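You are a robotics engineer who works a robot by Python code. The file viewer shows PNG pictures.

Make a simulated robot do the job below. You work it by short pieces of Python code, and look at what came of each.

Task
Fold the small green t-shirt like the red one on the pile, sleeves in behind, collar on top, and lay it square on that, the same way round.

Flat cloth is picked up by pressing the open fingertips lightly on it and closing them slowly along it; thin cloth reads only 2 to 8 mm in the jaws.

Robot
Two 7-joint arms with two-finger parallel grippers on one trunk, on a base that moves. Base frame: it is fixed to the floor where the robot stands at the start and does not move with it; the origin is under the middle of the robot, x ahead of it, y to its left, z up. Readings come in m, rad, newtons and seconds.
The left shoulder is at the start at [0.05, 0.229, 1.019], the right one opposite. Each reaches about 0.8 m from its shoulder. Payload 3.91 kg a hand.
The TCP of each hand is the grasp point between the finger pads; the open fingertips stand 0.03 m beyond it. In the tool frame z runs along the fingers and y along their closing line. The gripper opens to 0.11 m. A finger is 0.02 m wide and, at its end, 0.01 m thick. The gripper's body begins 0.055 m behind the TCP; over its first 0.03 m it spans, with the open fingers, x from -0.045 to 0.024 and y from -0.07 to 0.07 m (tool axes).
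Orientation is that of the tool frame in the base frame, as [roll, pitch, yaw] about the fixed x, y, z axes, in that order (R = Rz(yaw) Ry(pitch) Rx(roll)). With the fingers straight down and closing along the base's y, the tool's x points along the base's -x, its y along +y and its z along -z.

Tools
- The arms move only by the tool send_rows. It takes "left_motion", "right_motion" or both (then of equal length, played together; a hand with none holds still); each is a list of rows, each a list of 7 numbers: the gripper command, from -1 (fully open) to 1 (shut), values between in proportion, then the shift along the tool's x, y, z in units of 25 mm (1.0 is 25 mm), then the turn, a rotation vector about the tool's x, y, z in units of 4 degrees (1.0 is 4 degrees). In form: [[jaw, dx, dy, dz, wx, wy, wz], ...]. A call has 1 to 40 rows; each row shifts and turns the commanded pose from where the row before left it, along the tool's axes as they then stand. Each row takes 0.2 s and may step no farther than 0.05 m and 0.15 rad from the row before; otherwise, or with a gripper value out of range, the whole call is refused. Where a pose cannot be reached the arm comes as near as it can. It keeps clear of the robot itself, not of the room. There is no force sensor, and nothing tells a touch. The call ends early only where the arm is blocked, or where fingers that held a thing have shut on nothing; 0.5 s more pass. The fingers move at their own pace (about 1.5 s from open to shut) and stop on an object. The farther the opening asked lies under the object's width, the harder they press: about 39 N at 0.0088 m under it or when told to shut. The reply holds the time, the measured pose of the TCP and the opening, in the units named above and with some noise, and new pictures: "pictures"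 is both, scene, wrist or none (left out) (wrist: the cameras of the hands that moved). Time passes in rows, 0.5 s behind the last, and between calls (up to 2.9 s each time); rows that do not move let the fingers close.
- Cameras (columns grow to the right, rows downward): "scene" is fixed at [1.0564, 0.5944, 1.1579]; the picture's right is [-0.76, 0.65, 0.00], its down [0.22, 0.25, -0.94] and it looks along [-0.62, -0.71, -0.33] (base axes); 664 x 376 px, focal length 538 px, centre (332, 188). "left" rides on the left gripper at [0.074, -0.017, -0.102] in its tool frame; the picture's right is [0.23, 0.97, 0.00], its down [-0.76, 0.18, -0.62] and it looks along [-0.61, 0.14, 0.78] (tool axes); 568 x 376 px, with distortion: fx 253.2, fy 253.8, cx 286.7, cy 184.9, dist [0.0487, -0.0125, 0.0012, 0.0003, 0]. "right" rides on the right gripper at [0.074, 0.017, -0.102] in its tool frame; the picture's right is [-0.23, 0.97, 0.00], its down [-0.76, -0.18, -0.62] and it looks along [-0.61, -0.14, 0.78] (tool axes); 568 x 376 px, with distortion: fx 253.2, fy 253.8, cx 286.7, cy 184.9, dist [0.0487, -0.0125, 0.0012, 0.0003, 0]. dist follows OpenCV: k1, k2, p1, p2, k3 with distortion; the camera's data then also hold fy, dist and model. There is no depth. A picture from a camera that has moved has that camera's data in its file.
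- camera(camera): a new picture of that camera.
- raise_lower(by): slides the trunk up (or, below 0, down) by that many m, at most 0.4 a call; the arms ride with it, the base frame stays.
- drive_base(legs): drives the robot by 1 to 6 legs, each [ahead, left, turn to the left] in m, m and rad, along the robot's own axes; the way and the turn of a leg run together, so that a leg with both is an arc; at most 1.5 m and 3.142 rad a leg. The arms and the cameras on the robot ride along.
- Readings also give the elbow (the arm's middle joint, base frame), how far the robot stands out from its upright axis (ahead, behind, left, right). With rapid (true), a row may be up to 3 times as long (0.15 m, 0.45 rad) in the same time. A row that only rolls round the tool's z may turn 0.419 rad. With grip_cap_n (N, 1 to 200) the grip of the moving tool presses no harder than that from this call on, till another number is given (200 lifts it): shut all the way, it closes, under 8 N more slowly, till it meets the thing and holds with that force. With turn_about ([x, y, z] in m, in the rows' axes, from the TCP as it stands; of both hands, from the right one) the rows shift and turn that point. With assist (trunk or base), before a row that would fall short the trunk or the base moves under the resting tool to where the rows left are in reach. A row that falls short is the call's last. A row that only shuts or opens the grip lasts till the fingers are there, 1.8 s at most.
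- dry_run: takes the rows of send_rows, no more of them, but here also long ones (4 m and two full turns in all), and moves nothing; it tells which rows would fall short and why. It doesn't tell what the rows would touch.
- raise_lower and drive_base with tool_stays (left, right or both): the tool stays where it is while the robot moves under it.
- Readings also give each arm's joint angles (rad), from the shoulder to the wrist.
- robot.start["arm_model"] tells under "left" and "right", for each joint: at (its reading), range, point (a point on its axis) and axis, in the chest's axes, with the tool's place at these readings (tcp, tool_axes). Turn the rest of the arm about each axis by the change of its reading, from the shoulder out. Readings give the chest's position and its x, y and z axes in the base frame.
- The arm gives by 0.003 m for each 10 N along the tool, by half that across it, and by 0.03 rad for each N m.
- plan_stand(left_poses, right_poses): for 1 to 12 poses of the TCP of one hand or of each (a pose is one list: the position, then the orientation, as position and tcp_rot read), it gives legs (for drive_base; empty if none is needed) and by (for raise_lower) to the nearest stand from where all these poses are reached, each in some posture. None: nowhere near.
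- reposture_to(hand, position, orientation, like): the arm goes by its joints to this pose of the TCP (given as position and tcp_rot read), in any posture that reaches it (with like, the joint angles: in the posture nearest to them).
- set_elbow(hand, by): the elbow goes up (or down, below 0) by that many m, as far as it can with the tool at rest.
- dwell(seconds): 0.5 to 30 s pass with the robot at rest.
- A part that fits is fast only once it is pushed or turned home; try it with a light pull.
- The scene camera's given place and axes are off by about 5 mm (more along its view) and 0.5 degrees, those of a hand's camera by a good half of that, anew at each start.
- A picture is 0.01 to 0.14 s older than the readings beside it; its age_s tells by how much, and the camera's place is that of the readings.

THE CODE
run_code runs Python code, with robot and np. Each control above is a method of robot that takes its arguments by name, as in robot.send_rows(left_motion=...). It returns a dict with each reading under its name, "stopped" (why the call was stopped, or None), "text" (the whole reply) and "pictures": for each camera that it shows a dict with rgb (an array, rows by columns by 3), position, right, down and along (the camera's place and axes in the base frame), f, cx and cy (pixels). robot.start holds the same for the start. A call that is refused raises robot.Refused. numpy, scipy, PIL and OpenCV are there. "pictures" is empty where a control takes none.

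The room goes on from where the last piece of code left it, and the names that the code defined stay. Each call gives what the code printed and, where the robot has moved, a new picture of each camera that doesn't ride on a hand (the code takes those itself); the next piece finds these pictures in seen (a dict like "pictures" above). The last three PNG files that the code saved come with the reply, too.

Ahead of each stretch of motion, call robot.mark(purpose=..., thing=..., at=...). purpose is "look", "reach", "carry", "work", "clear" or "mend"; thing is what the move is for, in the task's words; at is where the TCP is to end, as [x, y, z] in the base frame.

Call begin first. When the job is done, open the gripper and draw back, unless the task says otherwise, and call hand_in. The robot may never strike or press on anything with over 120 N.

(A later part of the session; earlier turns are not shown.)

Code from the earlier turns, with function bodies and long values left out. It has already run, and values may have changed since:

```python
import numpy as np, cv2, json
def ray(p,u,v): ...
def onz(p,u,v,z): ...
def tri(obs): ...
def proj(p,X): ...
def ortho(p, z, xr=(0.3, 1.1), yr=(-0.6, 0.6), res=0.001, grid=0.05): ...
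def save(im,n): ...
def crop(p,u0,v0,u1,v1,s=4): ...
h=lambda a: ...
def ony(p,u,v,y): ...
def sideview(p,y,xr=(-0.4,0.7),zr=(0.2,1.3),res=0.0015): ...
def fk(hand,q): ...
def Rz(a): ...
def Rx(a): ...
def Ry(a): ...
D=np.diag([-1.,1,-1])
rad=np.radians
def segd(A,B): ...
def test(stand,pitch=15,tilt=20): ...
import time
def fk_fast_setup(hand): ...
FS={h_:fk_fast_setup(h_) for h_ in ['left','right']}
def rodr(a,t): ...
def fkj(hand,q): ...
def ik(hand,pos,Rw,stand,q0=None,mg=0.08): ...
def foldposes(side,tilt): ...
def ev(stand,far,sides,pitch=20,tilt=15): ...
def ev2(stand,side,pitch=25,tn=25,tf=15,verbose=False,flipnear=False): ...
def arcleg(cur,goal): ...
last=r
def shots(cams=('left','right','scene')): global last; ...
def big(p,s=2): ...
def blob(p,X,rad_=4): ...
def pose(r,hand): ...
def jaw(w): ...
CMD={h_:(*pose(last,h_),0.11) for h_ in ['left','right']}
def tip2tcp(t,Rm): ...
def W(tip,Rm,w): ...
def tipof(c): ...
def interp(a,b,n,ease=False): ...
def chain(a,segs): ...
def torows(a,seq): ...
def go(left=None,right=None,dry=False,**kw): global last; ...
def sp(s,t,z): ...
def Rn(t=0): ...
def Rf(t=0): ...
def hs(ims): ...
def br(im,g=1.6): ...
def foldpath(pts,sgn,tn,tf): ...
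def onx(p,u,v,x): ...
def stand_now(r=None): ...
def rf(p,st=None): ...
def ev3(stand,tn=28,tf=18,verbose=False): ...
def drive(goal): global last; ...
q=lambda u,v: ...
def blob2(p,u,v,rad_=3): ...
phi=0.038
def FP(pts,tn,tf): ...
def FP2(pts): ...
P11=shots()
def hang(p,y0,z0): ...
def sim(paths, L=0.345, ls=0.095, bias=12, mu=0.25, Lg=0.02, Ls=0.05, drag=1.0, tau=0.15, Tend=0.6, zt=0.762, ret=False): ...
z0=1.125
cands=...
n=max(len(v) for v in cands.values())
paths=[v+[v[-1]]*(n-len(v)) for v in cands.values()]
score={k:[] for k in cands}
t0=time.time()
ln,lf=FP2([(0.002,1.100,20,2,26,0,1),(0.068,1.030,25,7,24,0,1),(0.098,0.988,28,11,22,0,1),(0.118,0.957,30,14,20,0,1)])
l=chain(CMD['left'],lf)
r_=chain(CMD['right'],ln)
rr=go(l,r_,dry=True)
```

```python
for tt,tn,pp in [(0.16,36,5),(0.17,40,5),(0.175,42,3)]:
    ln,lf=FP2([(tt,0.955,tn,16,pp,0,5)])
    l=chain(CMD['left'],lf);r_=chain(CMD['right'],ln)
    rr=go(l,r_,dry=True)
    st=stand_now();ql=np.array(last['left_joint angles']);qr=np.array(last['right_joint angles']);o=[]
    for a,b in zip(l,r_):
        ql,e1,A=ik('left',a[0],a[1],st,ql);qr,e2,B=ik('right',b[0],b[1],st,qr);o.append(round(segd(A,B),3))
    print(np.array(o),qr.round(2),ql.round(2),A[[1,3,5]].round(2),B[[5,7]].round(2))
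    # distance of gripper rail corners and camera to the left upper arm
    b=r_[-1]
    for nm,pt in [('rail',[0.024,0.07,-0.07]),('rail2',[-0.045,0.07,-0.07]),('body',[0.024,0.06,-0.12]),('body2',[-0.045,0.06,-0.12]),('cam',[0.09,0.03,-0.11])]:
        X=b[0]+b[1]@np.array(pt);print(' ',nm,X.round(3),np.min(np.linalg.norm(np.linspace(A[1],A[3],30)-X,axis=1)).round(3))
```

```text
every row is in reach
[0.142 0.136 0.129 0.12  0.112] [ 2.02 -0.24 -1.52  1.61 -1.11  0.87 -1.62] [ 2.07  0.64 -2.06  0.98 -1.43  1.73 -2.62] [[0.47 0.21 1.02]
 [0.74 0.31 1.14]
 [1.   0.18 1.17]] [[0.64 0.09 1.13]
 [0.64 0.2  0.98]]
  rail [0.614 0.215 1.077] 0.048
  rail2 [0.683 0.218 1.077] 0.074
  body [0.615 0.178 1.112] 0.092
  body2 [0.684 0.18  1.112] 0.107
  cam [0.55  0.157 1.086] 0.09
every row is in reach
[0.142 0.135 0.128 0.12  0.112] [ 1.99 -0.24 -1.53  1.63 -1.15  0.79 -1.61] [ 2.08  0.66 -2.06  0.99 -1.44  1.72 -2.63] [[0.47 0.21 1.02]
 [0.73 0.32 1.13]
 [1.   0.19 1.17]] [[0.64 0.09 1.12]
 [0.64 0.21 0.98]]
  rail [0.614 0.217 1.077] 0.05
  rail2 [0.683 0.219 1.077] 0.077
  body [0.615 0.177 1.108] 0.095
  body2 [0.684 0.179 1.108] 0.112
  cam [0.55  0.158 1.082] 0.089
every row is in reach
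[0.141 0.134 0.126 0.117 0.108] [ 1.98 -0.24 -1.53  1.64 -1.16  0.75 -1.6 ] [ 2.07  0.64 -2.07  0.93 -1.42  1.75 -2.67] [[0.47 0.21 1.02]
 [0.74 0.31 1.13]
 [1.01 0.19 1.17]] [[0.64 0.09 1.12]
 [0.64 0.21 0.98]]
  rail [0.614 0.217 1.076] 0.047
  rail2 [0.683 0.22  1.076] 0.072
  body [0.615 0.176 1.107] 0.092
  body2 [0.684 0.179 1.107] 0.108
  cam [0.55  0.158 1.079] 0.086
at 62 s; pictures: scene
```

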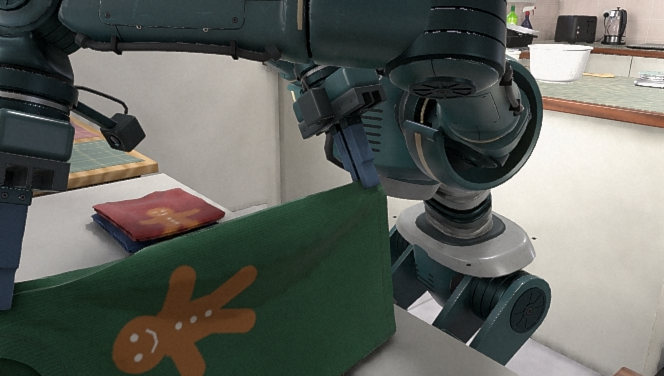

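```python
st=stand_now()
robot.mark(purpose='work',thing='right side and sleeve of the green t-shirt',at=[0.64,0.21,0.98])
r=drive((st[0]-0.002,st[1]+0.05,st[2]))
for h_ in CMD: print(h_,tipof(CMD[h_]).round(4))
cl=CMD['left']
g=W(tipof(cl),Rz(phi)@Rx(rad(18))@Ry(rad(-5))@D,0)
l=interp(cl,g,4,True)
rr=go(l,None,dry=True)
st=stand_now();ql,e1,A=ik('left',g[0],g[1],st,np.array(last['left_joint angles']));b=CMD['right']
X=b[0]+b[1]@np.array([0.024,0.07,-0.07]);cl_=np.min(np.linalg.norm(np.linspace(A[1],A[3],30)-X,axis=1));print(cl_,ql.round(2))
if 'every row is in reach' in rr['text'] and cl_>0.062:
    robot.mark(purpose='look',thing='sleeves of the green t-shirt',at=[float(v) for v in g[0]])
    r=go(l,None)
P17=shots()
kw=dict(xr=(0.58,1.12),yr=(0.0,0.34),res=0.0006,grid=0.02)
save(br(hs([ortho(P17['right'],0.764,**kw),ortho(P17['left'],0.764,**kw),ortho(P17['scene'],0.758,**kw)]),1.4),'o.png')
save(br(np.hstack([big(P17['left'],1.5),big(P17['right'],1.5)]),1.3),'w.png')
```

```text
[-0.015500373446923205, 0.047578760208793994, 0.0]
left [1.0083 0.2382 0.9874] [-0.4 -1.8  0.1] [ 0.001 -0.004  0.005]
right [0.6374 0.2109 0.983 ] [ 0.7 -0.5  1.2] [ 0.004  0.002 -0.004]
63.8 None (0.3543, 0.0544, np.float64(-0.27496166761136126), 1.0186) [0.3534, 0.0576, -0.277]
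left [1.0183 0.2454 0.96  ]
right [0.6368 0.2259 0.957 ]
every row is in reach
0.059236165331807006 [ 2.05  0.52 -2.07  0.92 -1.41  1.75 -2.57]
at 64 s; pictures: scene, o.png, w.png
```

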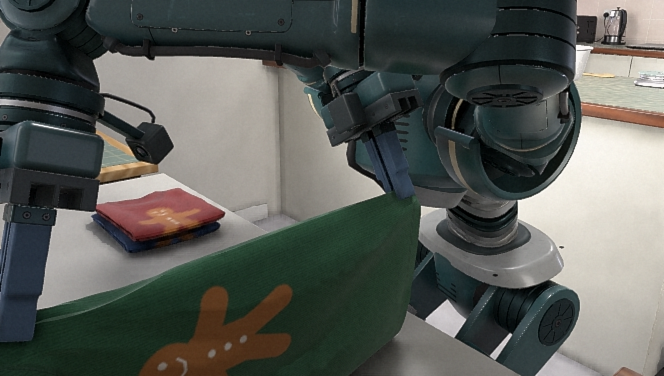

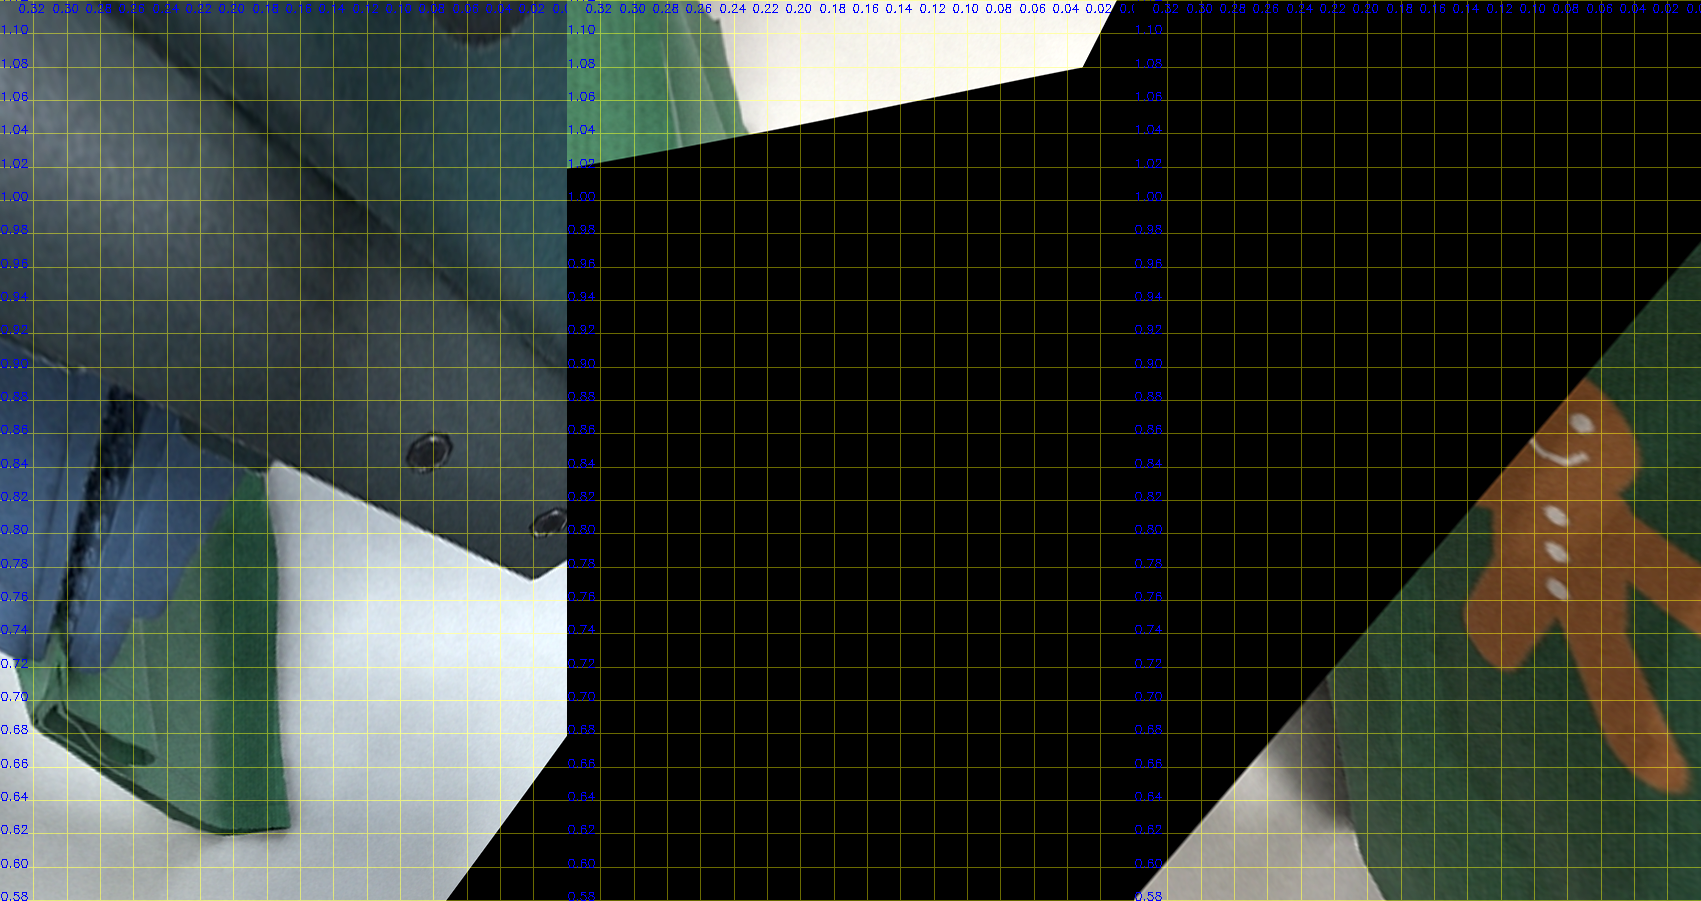

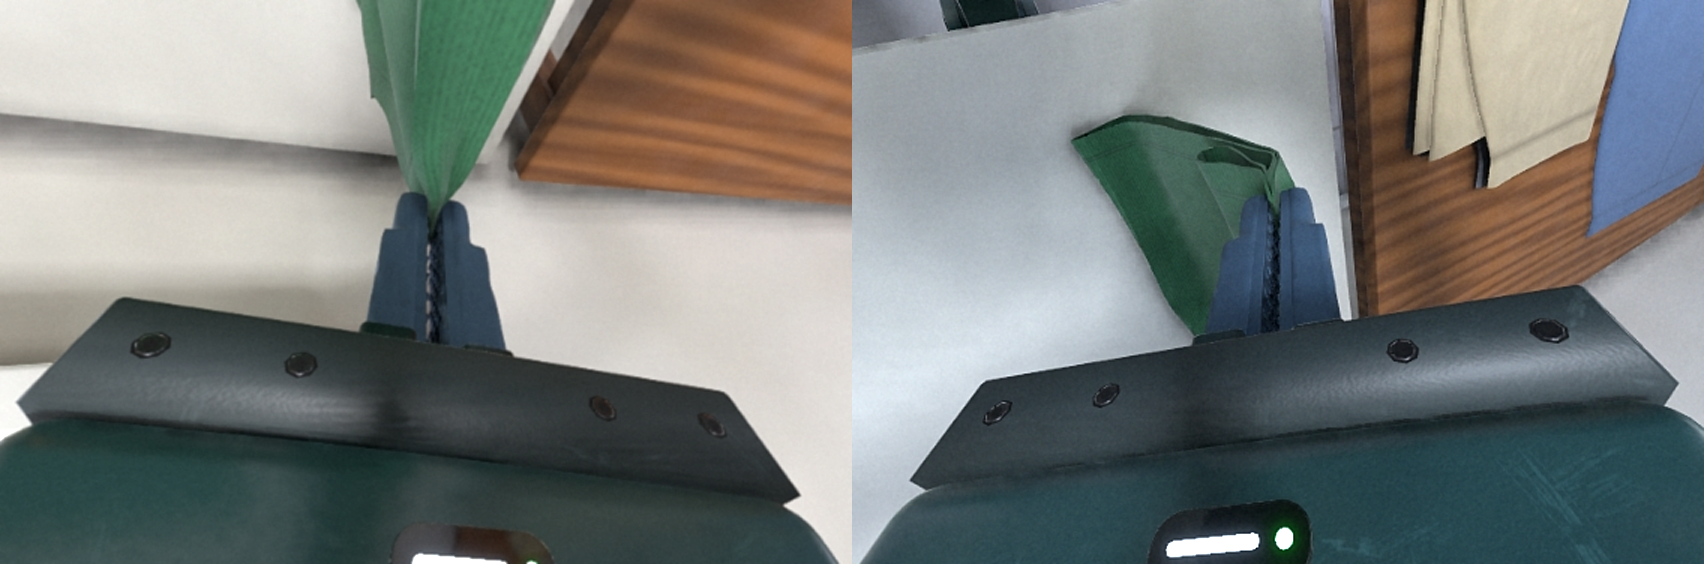

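```python
cl=CMD['left']
g=W(tipof(cl),Rz(phi)@Rx(rad(10))@Ry(rad(-4))@D,0)
l=interp(cl,g,4,True)
rr=go(l,None,dry=True)
st=stand_now();ql,e1,A=ik('left',g[0],g[1],st,np.array(last['left_joint angles']));b=CMD['right']
X=b[0]+b[1]@np.array([0.024,0.07,-0.07]);cl_=np.min(np.linalg.norm(np.linspace(A[1],A[3],30)-X,axis=1));print(cl_,ql.round(2))
if 'every row is in reach' in rr['text'] and cl_>0.062:
    robot.mark(purpose='look',thing='sleeves of the green t-shirt',at=[float(v) for v in g[0]])
    r=go(l,None)
P18=shots()
kw=dict(xr=(0.9,1.12),yr=(0.0,0.4),res=0.0004,grid=0.02)
save(br(ortho(P18['left'],0.764,**kw),1.2),'o.png')
save(br(np.hstack([big(P18['left'],1.5),big(P18['right'],1.5)]),1.3),'w.png')
```

```text
every row is in reach
0.06750051634481267 [ 2.05  0.58 -2.02  0.91 -1.34  1.72 -2.59]
left tip [1.0176 0.2436 0.9604] err mm [-0.8 -1.8  0.4] rot err [ 0.002 -0.004  0.002] open 0.0038 q [ 2.04  0.58 -2.    0.92 -1.36  1.72 -2.58]
t 66.1 stopped None chest [0.3543, 0.0546, 1.0186]
at 66 s; pictures: scene, o.png, w.png
```

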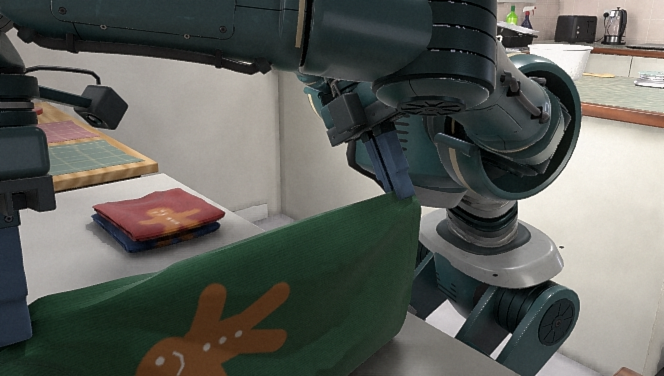

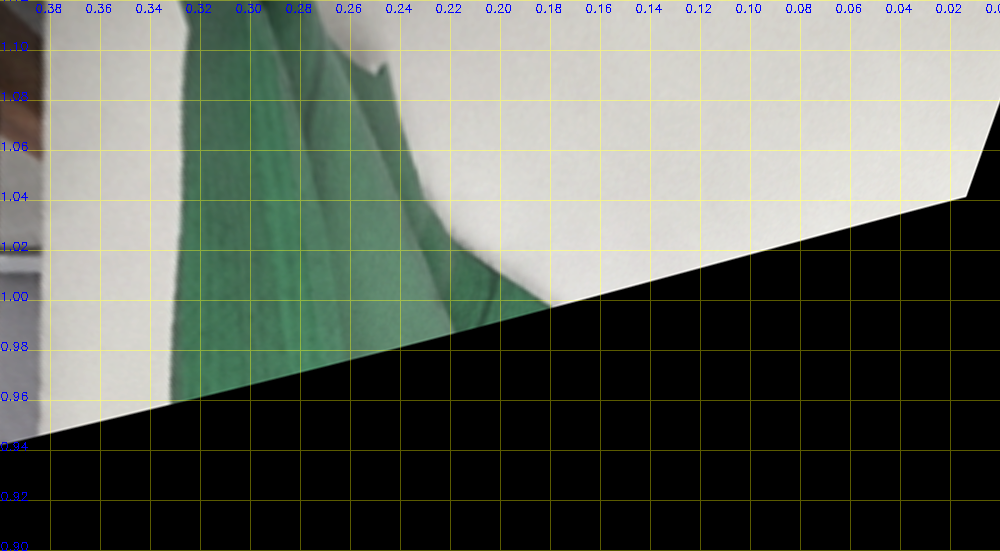

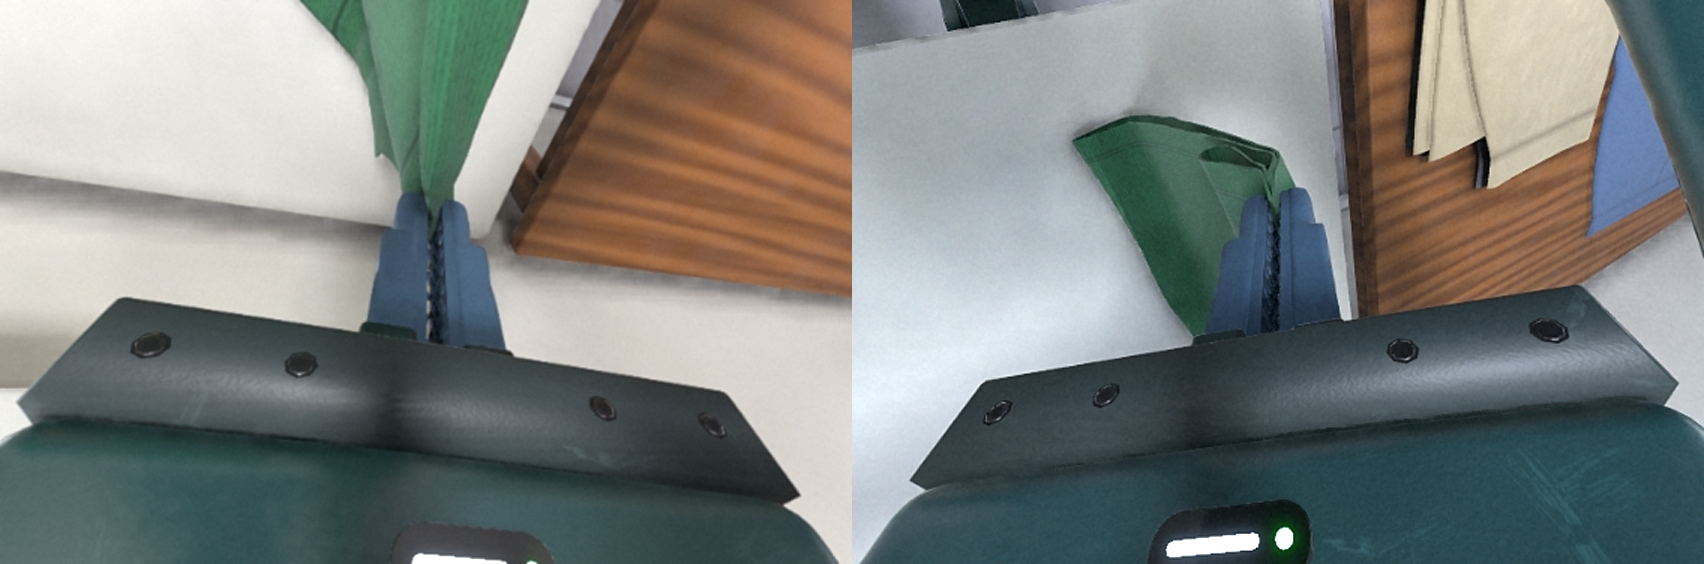

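```python
z0=0.957
cands={
'a':[(0,z0),(0.04,0.928),(0.068,0.888),(0.083,0.853),(0.095,0.827),(0.125,0.795),(0.144,0.775)],
'b':[(0,z0),(0.06,0.918),(0.085,0.86),(0.10,0.825),(0.125,0.795),(0.144,0.775)],
'c':[(0,z0),(0.075,0.905),(0.10,0.84),(0.125,0.795),(0.144,0.775)],
'd':[(0,z0),(0.07,0.925),(0.09,0.87),(0.10,0.825),(0.125,0.795),(0.144,0.775)],
'e':[(0,z0),(0.06,0.89),(0.10,0.825),(0.125,0.795),(0.144,0.775)],
'f':[(0,z0),(0.05,0.92),(0.085,0.87),(0.105,0.825),(0.128,0.795),(0.144,0.775)],
}
n=max(len(v) for v in cands.values());paths=[v+[v[-1]]*(n-len(v)) for v in cands.values()]
res={k:[] for k in cands};t0=time.time()
import inspect
for bias in (15,35,55):
  for L_,tau,mu in [(0.165,0.1,0.6),(0.18,0.1,0.6),(0.165,0.2,0.6),(0.18,0.2,0.35)]:
    X=sim(paths,Tend=0.3,bias=bias,L=L_,tau=tau,mu=mu,drag=1,zt=0.766,Ls=0.035,Lg=0.018)
    for k,x in zip(cands,X): res[k].append(round(float(x[-1,0]),2) if np.isfinite(x).all() else None)
for k in cands: print(k,res[k])
print(time.time()-t0)
```

```text
a [0.02, -0.01, 0.02, -0.01, 0.02, -0.02, -0.0, -0.02, -0.01, -0.03, -0.02, 0.04]
b [0.02, -0.0, 0.02, -0.01, 0.01, -0.0, 0.02, -0.02, 0.01, 0.0, 0.0, -0.03]
c [0.02, -0.0, 0.02, -0.01, 0.01, -0.0, 0.01, -0.01, 0.01, 0.0, 0.01, 0.04]
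d [0.03, 0.01, 0.02, 0.0, 0.03, 0.01, 0.02, 0.01, 0.03, 0.01, -0.01, 0.0]
e [-0.01, -0.01, -0.0, -0.01, -0.0, -0.01, 0.0, -0.01, -0.0, -0.02, -0.0, -0.03]
f [0.02, -0.01, 0.02, -0.01, 0.01, -0.01, 0.02, -0.01, 0.02, -0.01, 0.01, 0.04]
18.72156310081482
at 66 s; pictures: none, as the robot has not moved
```

```python
n0=tipof(CMD['right']);f0=tipof(CMD['left']);print(n0,f0)
path=[(0.06,0.918,30,12,9),(0.085,0.862,30,15,14),(0.10,0.826,31,18,18),(0.125,0.796,32,20,20),(0.139,0.781,32,22,20),(0.144,0.776,32,22,20)]
r_=[W(np.array([n0[0]+u*0.045,n0[1]-u,z]),Rn(tn),0) for u,z,tn,tf,p in path]
l=[W(np.array([f0[0]+u*0.045,f0[1]-u*1.01,z+0.003]),Rz(phi)@Rx(rad(tf))@Ry(rad(-p))@D,0) for u,z,tn,tf,p in path]
rr=go(l,r_,dry=True)
if 'every row is in reach' in rr['text']:
    robot.mark(purpose='work',thing='right side and sleeve of the green t-shirt',at=[float(v) for v in r_[-1][0]])
    r=go(l,r_,rapid=True)
    P19=shots()
    save(br(np.hstack([big(P19['left'],1.5),big(P19['right'],1.5)]),1.3),'w.png')
    save(br(hs([ortho(P19['right'],0.768,xr=(0.55,0.8),yr=(0.0,0.32),res=0.0005,grid=0.02),ortho(P19['left'],0.768,xr=(0.87,1.12),yr=(0.0,0.32),res=0.0005,grid=0.02)]),1.3),'o.png')
```

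```text
[0.63680264 0.22587463 0.957     ] [1.01833692 0.24538353 0.96      ]
every row is in reach
left tip [1.026  0.0981 0.7792] err mm [ 1.  -1.8  0.2] rot err [-0.001 -0.005  0.001] open 0.0035 q [ 1.76  0.25 -2.14  1.05 -1.65  1.37 -2.08]
right tip [0.6424 0.0825 0.7762] err mm [-0.8  0.6  0.2] rot err [ 0.002  0.004 -0.001] open 0.0032 q [ 1.77  0.23 -1.94  2.08 -1.48  0.64 -1.7 ]
t 68.0 stopped None chest [0.3543, 0.0545, 1.0186]
at 68 s; pictures: scene, w.png, o.png
```

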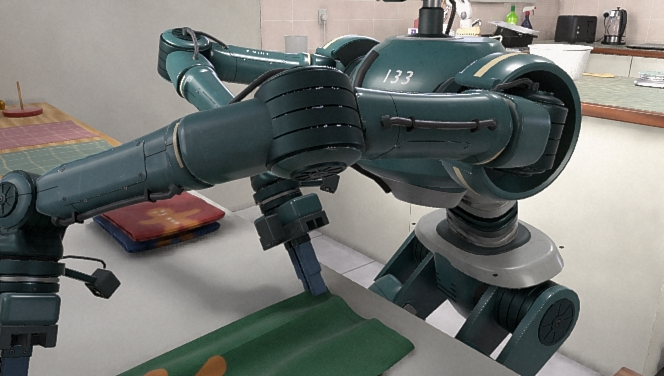

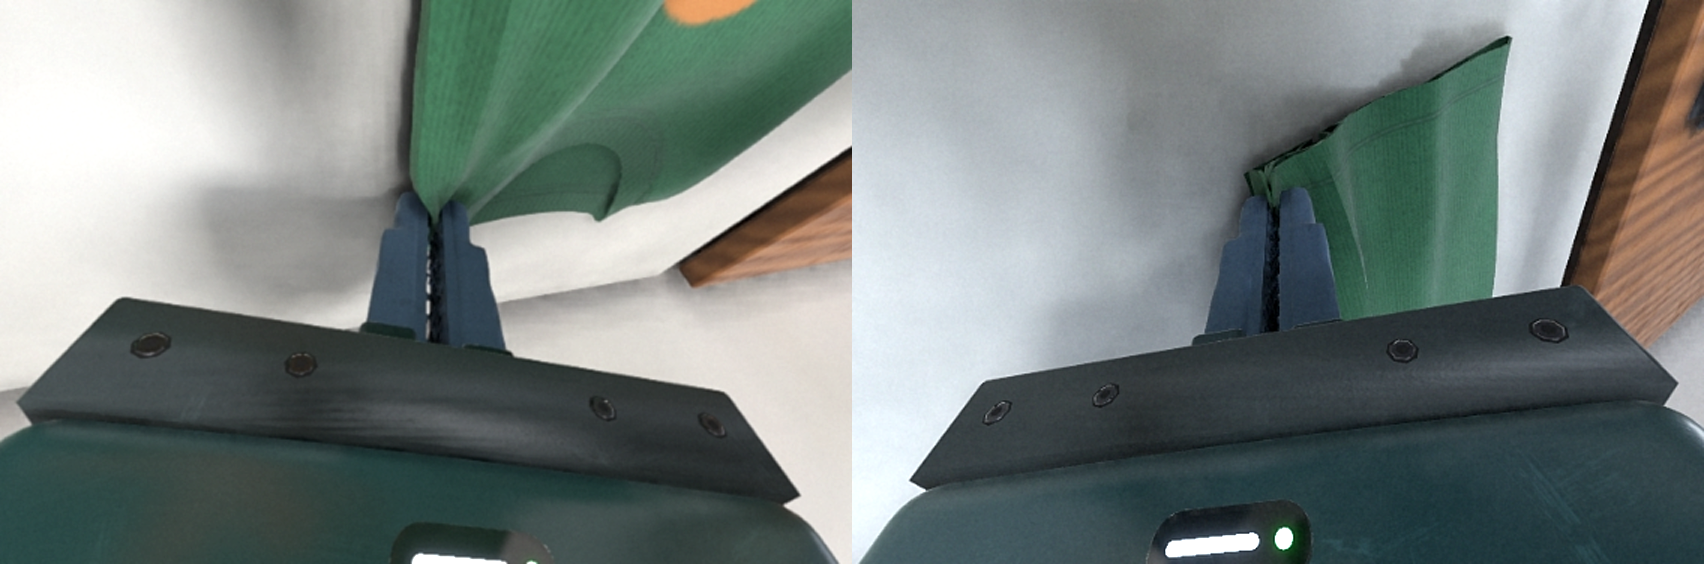

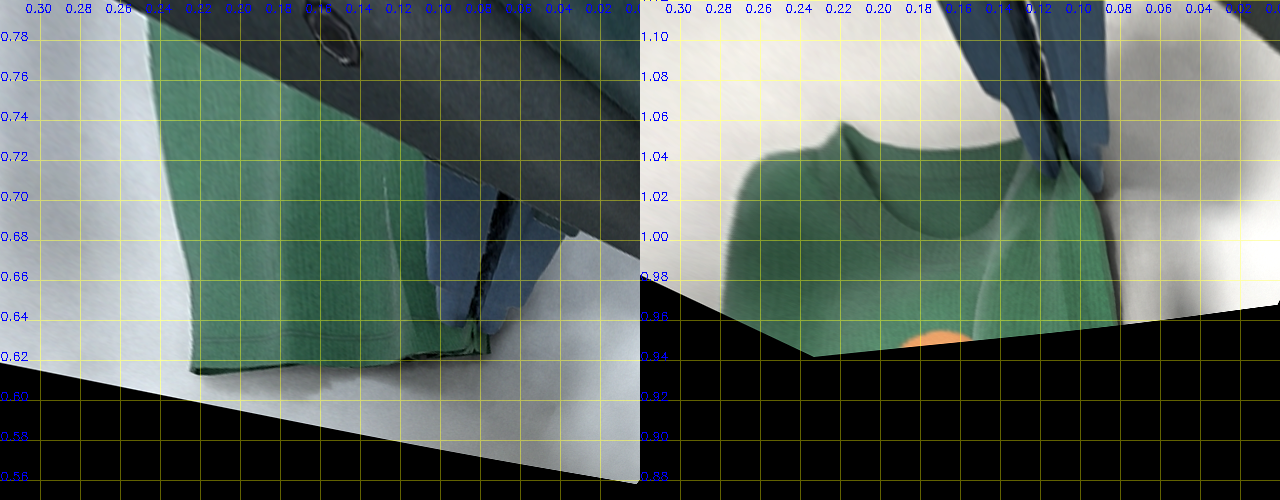

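```python
save(br(crop(P19['right'],245,10,455,160,7),1.7),'hem.png')
save(br(crop(P19['scene'],100,260,430,376,5),1.7),'s.png')
save(br(crop(P19['left'],250,0,568,170,5),1.3),'far.png')
```

```text
at 68 s; pictures: hem.png, s.png, far.png
```

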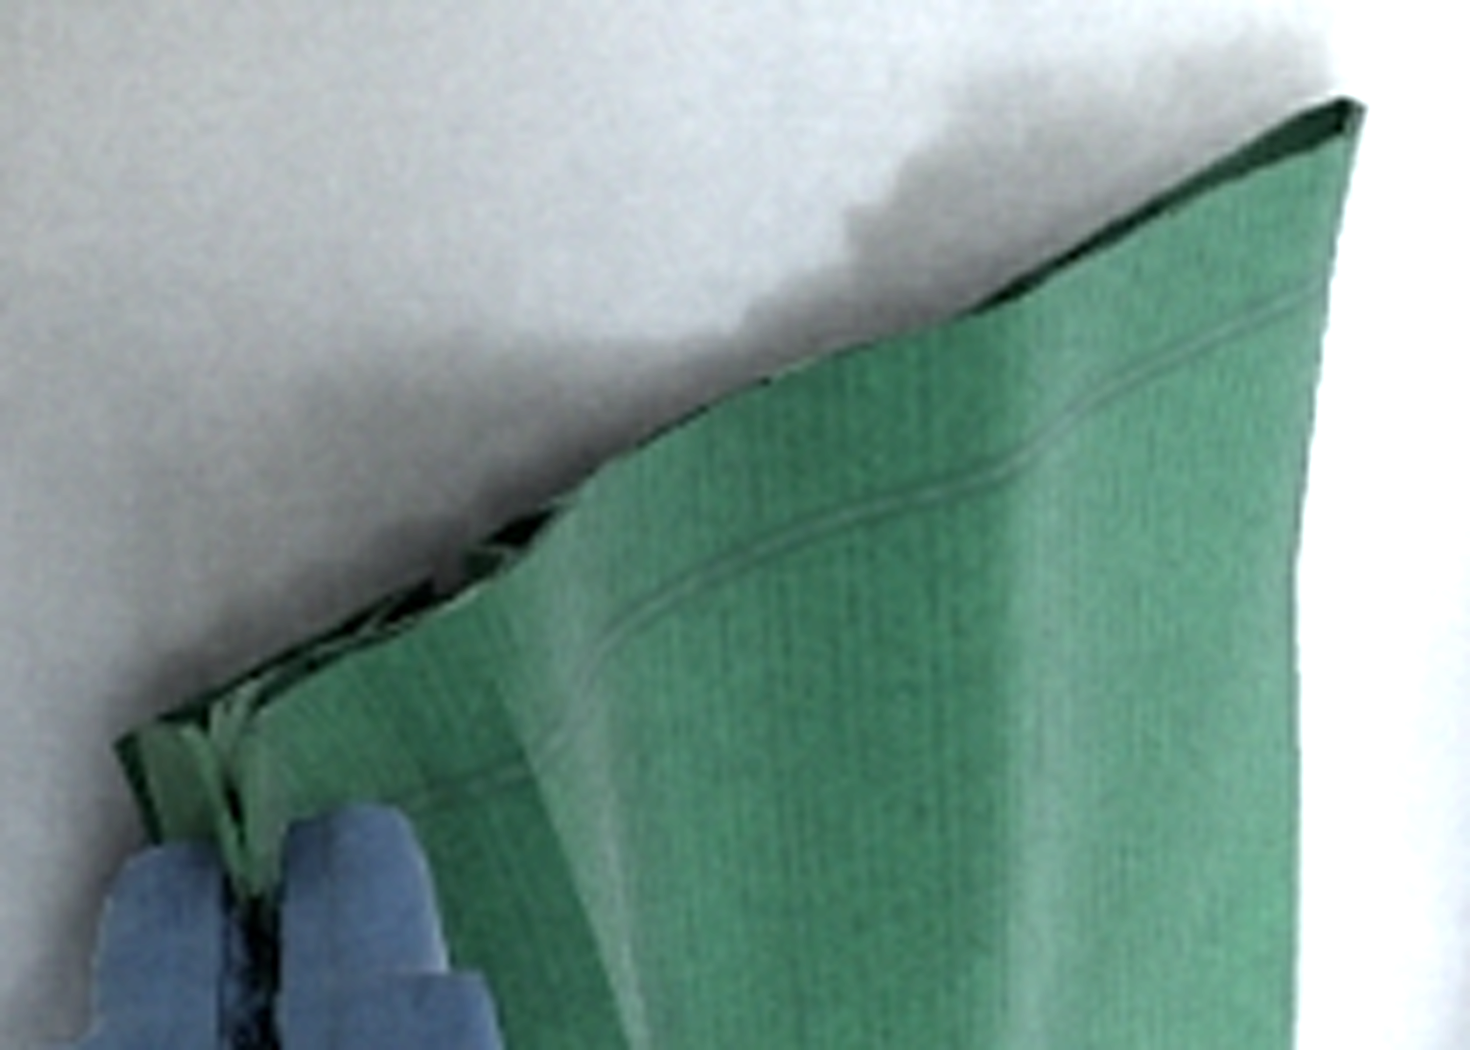

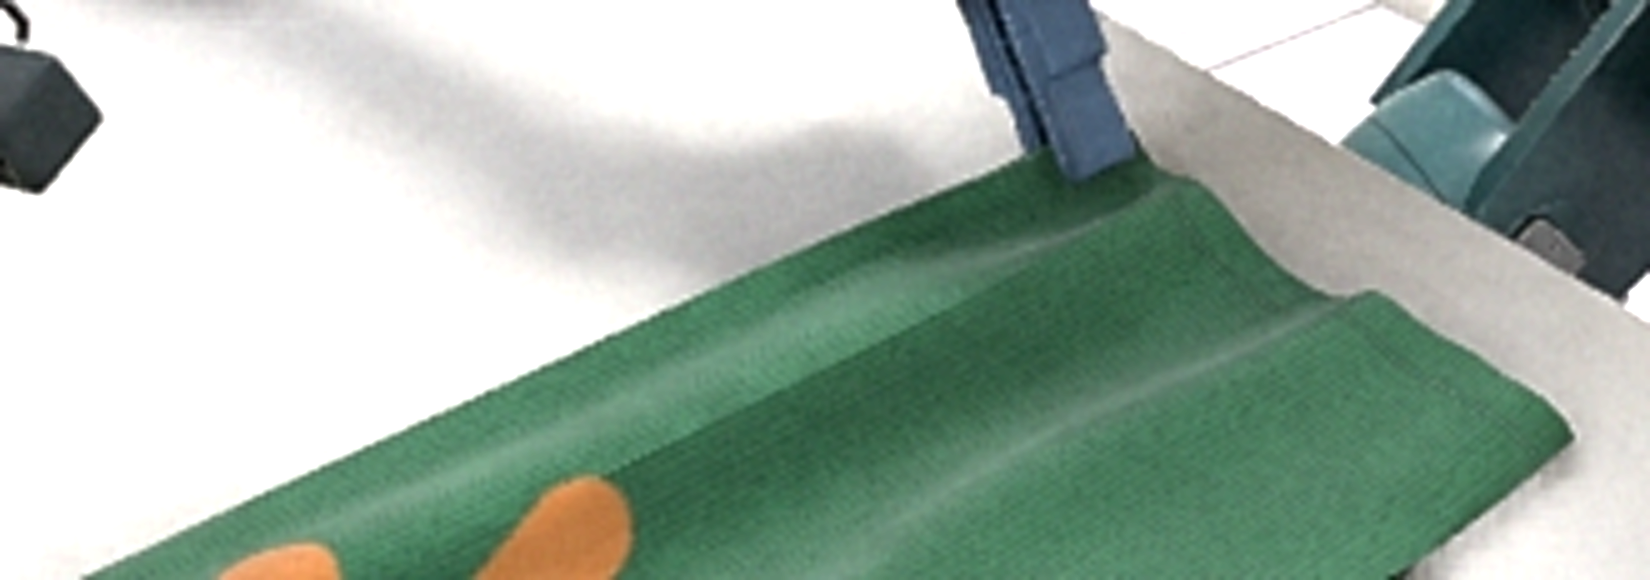

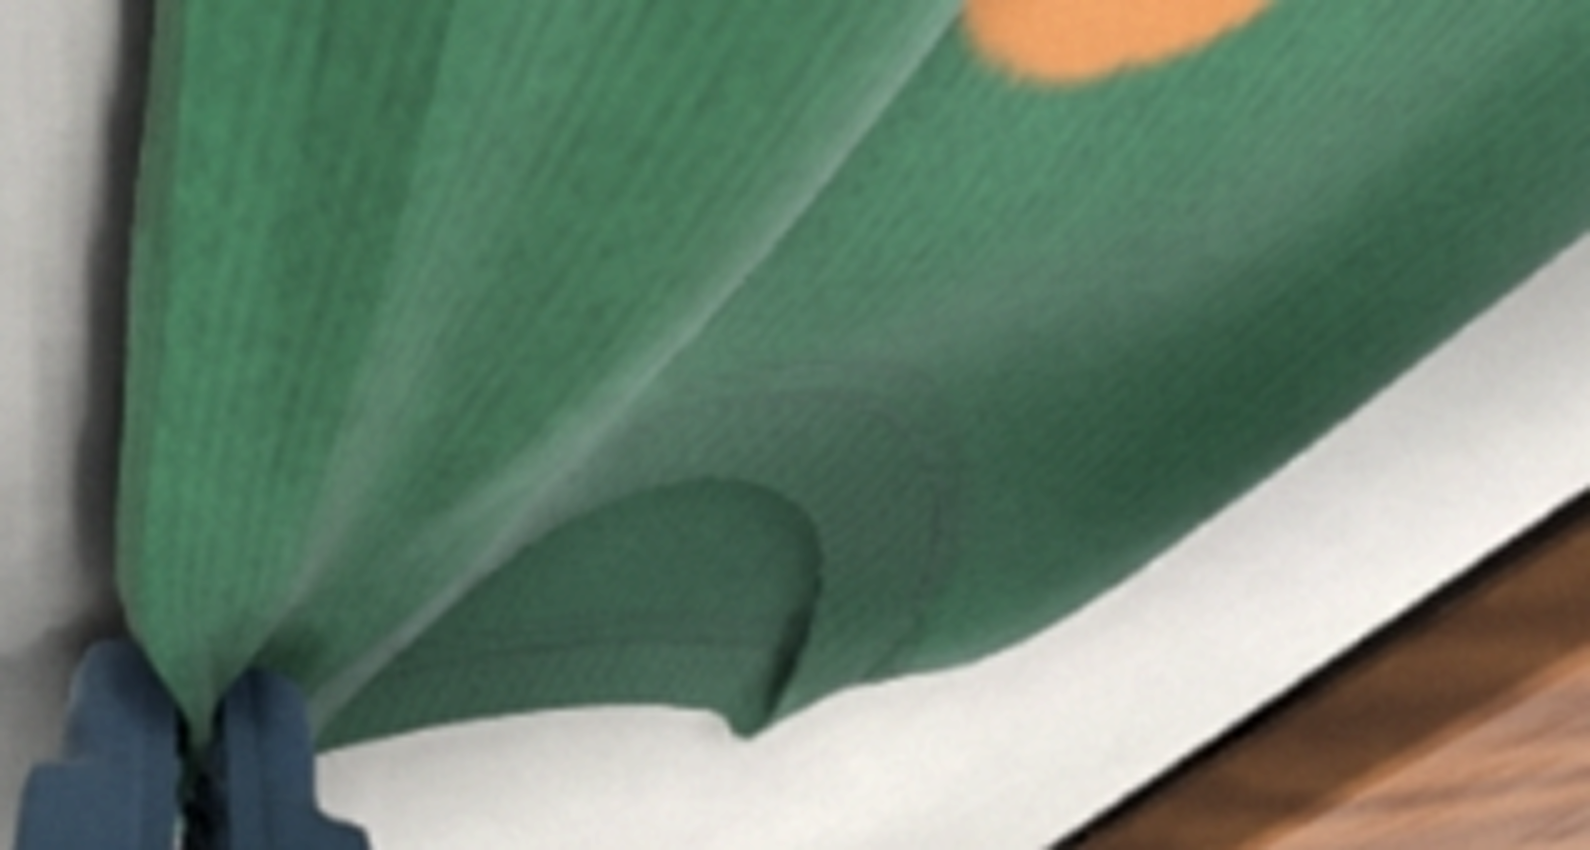

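```python
cn,cf=CMD['right'],CMD['left'];n0,f0=tipof(cn),tipof(cf)
r_=chain(cn,[(W(n0+np.array([0.001,-0.012,0.004]),cn[1],0),2),(W(n0+np.array([0.002,-0.021,-0.001]),cn[1],0),2)])
l=chain(cf,[(W(f0+np.array([0.0,-0.003,0.002]),cf[1],0),2),(W(f0+np.array([0.0,-0.005,0.0]),cf[1],0),2)])
robot.mark(purpose='work',thing='right side of the green t-shirt',at=[float(v) for v in r_[-1][0]])
r=go(l,r_)
P20=shots()
save(br(np.hstack([big(P20['left'],1.5),big(P20['right'],1.5)]),1.3),'w.png')
save(br(hs([ortho(P20['right'],0.772,xr=(0.55,0.8),yr=(0.0,0.32),res=0.0005,grid=0.02),ortho(P20['left'],0.772,xr=(0.87,1.12),yr=(0.0,0.32),res=0.0005,grid=0.02)]),1.3),'o.png')
save(br(crop(P20['scene'],100,260,430,376,5),1.7),'s.png')
```

```text
left tip [1.0262 0.0931 0.7799] err mm [ 1.2 -1.8  0.9] rot err [-0.001 -0.005  0.001] open 0.0035 q [ 1.75  0.24 -2.14  1.03 -1.64  1.37 -2.09]
right tip [0.6447 0.0607 0.7764] err mm [-0.5 -0.2  1.4] rot err [ 0.002  0.005 -0.001] open 0.0032 q [ 1.78  0.3  -1.96  2.1  -1.44  0.64 -1.77]
t 69.1 stopped None chest [0.3543, 0.0544, 1.0187]
at 69 s; pictures: scene, w.png, o.png, s.png
```

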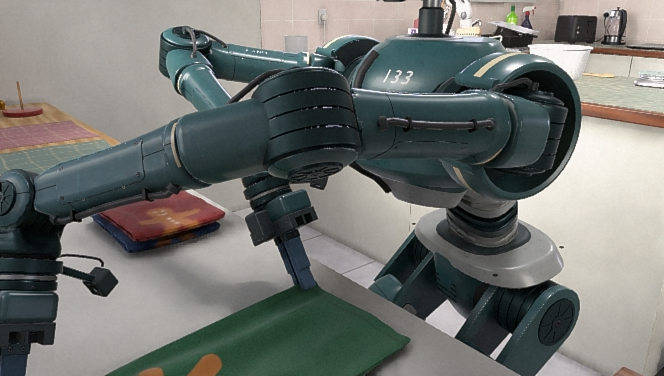

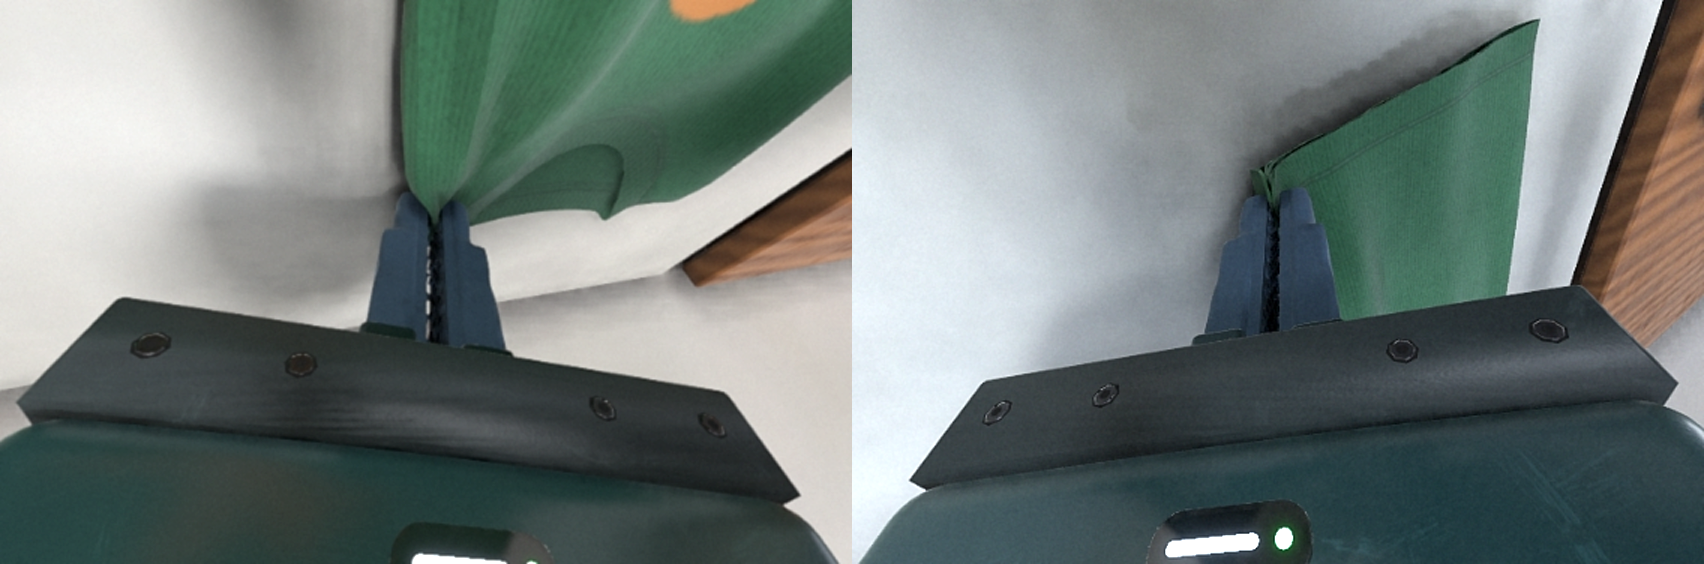

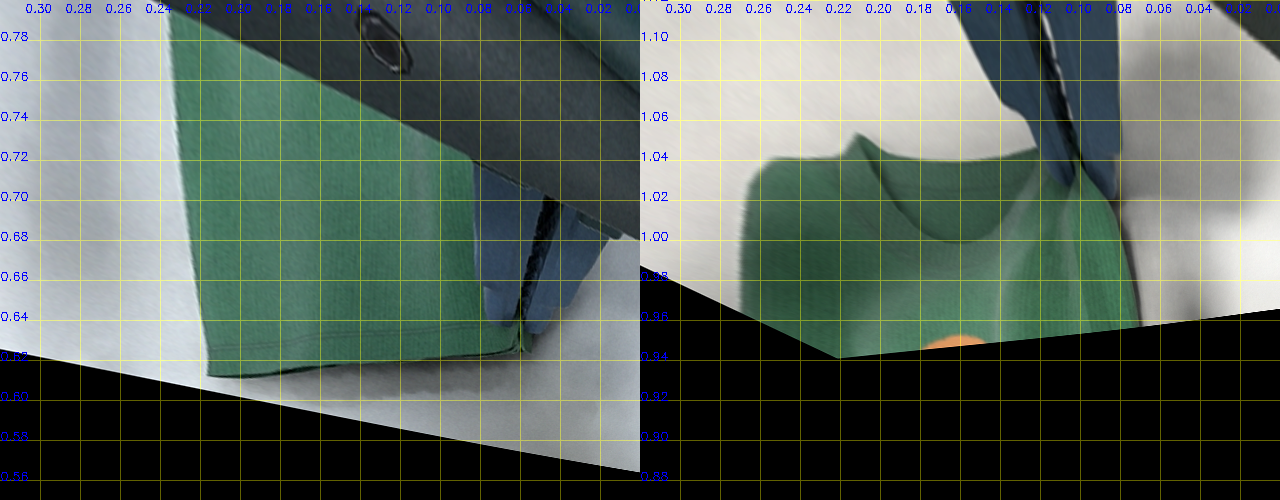

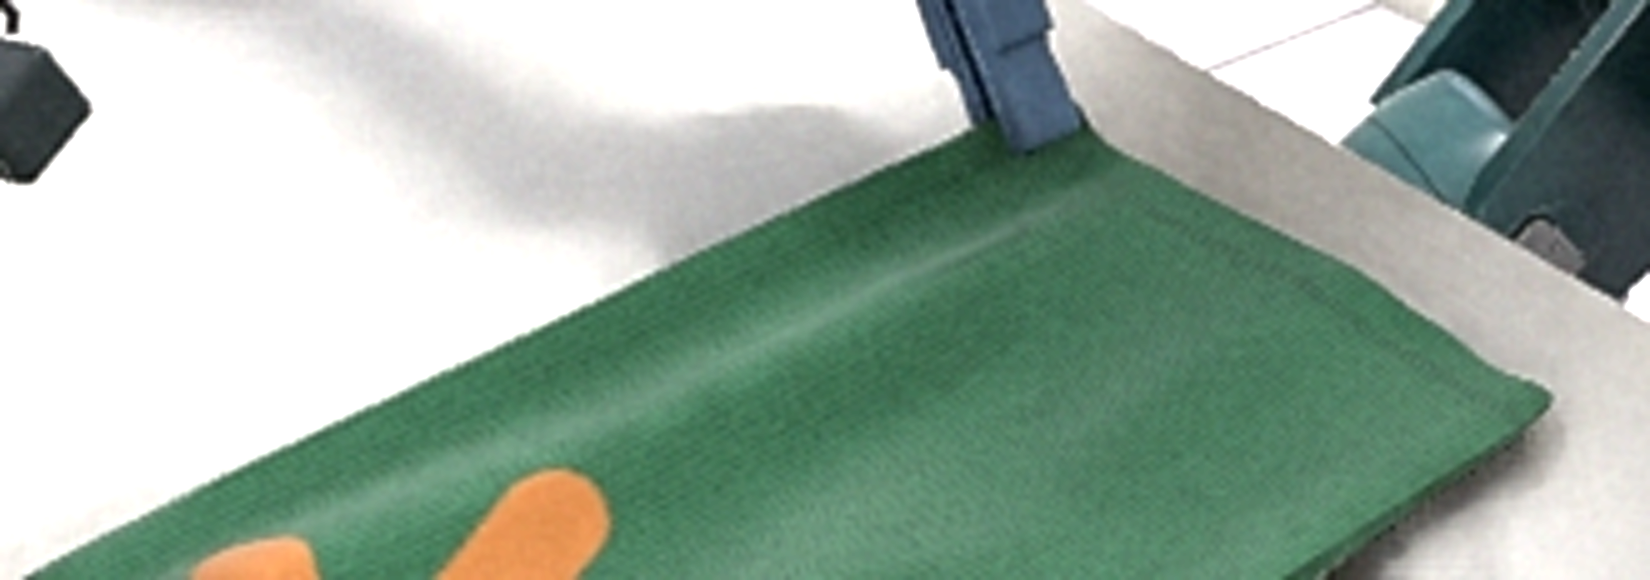

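```python
def pair(c,yaw,z,half=0.065,out=12,tilt=0,w=0.052):
    # c: centre (x,y); yaw: direction of the collar; hands close along it; cameras toward the shirt's right
    Q=Rz(yaw);res={}
    for h_,s in (('left',1),('right',-1)):
        Rm=Q@Ry(rad(-tilt))@Rx(rad(-s*out))@Rz(np.pi/2)@D
        res[h_]=W(np.array([c[0],c[1],z])+Q@np.array([0,s*half,0]),Rm,w)
    return res
pp_=pair((0.83,0.148),0.08,0.77);print({k:(v[0].round(3),v[1].round(2).tolist()) for k,v in pp_.items()})
def evp(stand,poses,q0=None,verbose=False):
    ql=np.array([2.0,0.4,-1.8,1.6,-1.3,1.3,-1.0]) if q0 is None else q0[0];qr=np.array([2.0,0.2,-1.9,1.7,-1.3,1.2,-2.3]) if q0 is None else q0[1];E=0;C=1;M=9
    for p in poses:
        ql,e1,A=ik('left',*p['left'][:2],stand,ql);qr,e2,B=ik('right',*p['right'][:2],stand,qr)
        E=max(E,e1,e2)
        def samp(P_): return np.vstack([np.linspace(P_[i],P_[j],10) for i,j in [(1,3),(3,5)]])
        C=min(C,np.min(np.linalg.norm(samp(A)[:,None]-np.vstack([samp(B),np.linspace(B[5],B[7],5)])[None],axis=2)),np.min(np.linalg.norm(samp(B)[:,None]-np.linspace(A[5],A[7],5)[None],axis=2)))
        mg=min(min((q_-FS[h_][5][:,0]).min(),(FS[h_][5][:,1]-q_).min()) for h_,q_ in (('left',ql),('right',qr)));M=min(M,mg,ql[3]-0.4,qr[3]-0.4)
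        if verbose: print('%.3f %.3f'%(e1,e2),ql.round(2),qr.round(2),A[3].round(2),B[3].round(2))
    return round(float(E),3),round(float(C),2),round(float(M),2)
pick=[pair((0.83,0.148),0.08,0.768),pair((0.83,0.148),0.08,1.0)]
for ps in (-15,0,10,20,30):
    xb=min(0.37,0.505-(0.09*np.cos(rad(ps))+0.21*abs(np.sin(rad(ps)))))
    print('pick',ps,round(xb,2),[(yb,*evp((xb,yb,rad(ps)),pick)) for yb in (-0.15,-0.1,-0.05,0,0.05,0.1)])
place=[pair((0.689,-0.46),-np.pi/2,1.0,tilt=15),pair((0.689,-0.34),-np.pi/2,0.9,tilt=30),pair((0.689,-0.25),-np.pi/2,0.815,tilt=42),pair((0.689,-0.21),-np.pi/2,0.86,tilt=42)]
print(place[2]['right'][1].round(2))
for ps in (0,-15,-30,-45):
  for xb in (0.22,0.28):
    print('place',ps,round(xb,2),[(yb,*evp((xb,yb,rad(ps)),place,q0=(np.array([2.0,0.3,-1.8,1.4,-1.3,1.3,-2.0]),np.array([2.0,0.2,-1.9,1.9,-1.3,1.2,-1.7])))) for yb in (-0.3,-0.25,-0.2,-0.15,-0.1,-0.05,0)])
```

```text
{'left': (array([0.824, 0.219, 0.799]), [[0.08, -1.0, 0.02], [-0.98, -0.08, -0.21], [0.21, -0.0, -0.98]]), 'right': (array([0.836, 0.077, 0.799]), [[0.08, -1.0, -0.02], [-0.98, -0.08, 0.21], [-0.21, 0.0, -0.98]])}
pick -15 0.36 [(-0.15, 0.205, 0.3, 0.08), (-0.1, 0.298, 0.37, 0.08), (-0.05, 0.245, 0.35, 0.08), (0, 0.201, 0.25, 0.08), (0.05, 0.203, 0.27, 0.08), (0.1, 0.188, 0.25, 0.08)]
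pick 0 0.37 [(-0.15, 0.242, 0.36, 0.08), (-0.1, 0.143, 0.27, 0.08), (-0.05, 0.19, 0.31, 0.08), (0, 0.244, 0.25, 0.08), (0.05, 0.226, 0.24, 0.08), (0.1, 0.167, 0.21, 0.08)]
pick 10 0.37 [(-0.15, 0.175, 0.27, 0.08), (-0.1, 0.163, 0.29, 0.08), (-0.05, 0.187, 0.24, 0.08), (0, 0.194, 0.24, 0.08), (0.05, 0.133, 0.22, 0.08), (0.1, 0.122, 0.18, 0.08)]
pick 20 0.35 [(-0.15, 0.142, 0.27, 0.08), (-0.1, 0.102, 0.26, 0.08), (-0.05, 0.141, 0.24, 0.08), (0, 0.106, 0.22, 0.08), (0.05, 0.118, 0.2, 0.08), (0.1, 0.184, 0.11, 0.08)]
pick 30 0.32 [(-0.15, 0.146, 0.28, 0.05), (-0.1, 0.137, 0.24, 0.05), (-0.05, 0.112, 0.23, 0.05), (0, 0.098, 0.21, 0.05), (0.05, 0.187, 0.11, 0.06), (0.1, 0.079, 0.23, 0.05)]
[[-0.98  0.    0.21]
 [-0.14  0.74 -0.65]
 [-0.15 -0.67 -0.73]]
place 0 0.22 [(-0.3, 0.042, 0.14, 0.05), (-0.25, 0.064, 0.13, 0.05), (-0.2, 0.099, 0.14, 0.05), (-0.15, 0.136, 0.14, 0.05), (-0.1, 0.182, 0.15, 0.08), (-0.05, 0.204, 0.13, 0.06), (0, 0.274, 0.14, 0.05)]
place 0 0.28 [(-0.3, 0.043, 0.17, 0.05), (-0.25, 0.042, 0.17, 0.08), (-0.2, 0.08, 0.17, 0.08), (-0.15, 0.121, 0.18, 0.08), (-0.1, 0.169, 0.18, 0.08), (-0.05, 0.193, 0.19, 0.08), (0, 0.266, 0.18, 0.08)]
place -15 0.22 [(-0.3, 0.103, 0.16, 0.08), (-0.25, 0.066, 0.16, 0.05), (-0.2, 0.039, 0.15, 0.05), (-0.15, 0.061, 0.17, 0.05), (-0.1, 0.086, 0.17, 0.05), (-0.05, 0.117, 0.17, 0.05), (0, 0.154, 0.17, 0.05)]
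place -15 0.28 [(-0.3, 0.1, 0.2, 0.08), (-0.25, 0.063, 0.19, 0.08), (-0.2, 0.029, 0.17, 0.05), (-0.15, 0.032, 0.18, 0.05), (-0.1, 0.068, 0.2, 0.05), (-0.05, 0.106, 0.2, 0.05), (0, 0.146, 0.19, 0.05)]
place -30 0.22 [(-0.3, 0.166, 0.19, 0.08), (-0.25, 0.127, 0.19, 0.08), (-0.2, 0.089, 0.18, 0.08), (-0.15, 0.054, 0.18, 0.05), (-0.1, 0.045, 0.18, 0.05), (-0.05, 0.071, 0.18, 0.05), (0, 0.099, 0.18, 0.05)]
place -30 0.28 [(-0.3, 0.157, 0.18, 0.08), (-0.25, 0.118, 0.18, 0.08), (-0.2, 0.08, 0.19, 0.08), (-0.15, 0.044, 0.19, 0.08), (-0.1, 0.018, 0.19, 0.05), (-0.05, 0.048, 0.17, 0.05), (0, 0.075, 0.19, 0.05)]
place -45 0.22 [(-0.3, 0.24, 0.16, 0.08), (-0.25, 0.193, 0.2, 0.08), (-0.2, 0.158, 0.21, 0.08), (-0.15, 0.113, 0.19, 0.08), (-0.1, 0.078, 0.19, 0.05), (-0.05, 0.046, 0.19, 0.05), (0, 0.061, 0.21, 0.05)]
place -45 0.28 [(-0.3, 0.219, 0.15, 0.08), (-0.25, 0.178, 0.17, 0.08), (-0.2, 0.132, 0.16, 0.08), (-0.15, 0.095, 0.17, 0.08), (-0.1, 0.059, 0.18, 0.08), (-0.05, 0.025, 0.19, 0.05), (0, 0.033, 0.21, 0.05)]
at 69 s; pictures: none, as the robot has not moved
```

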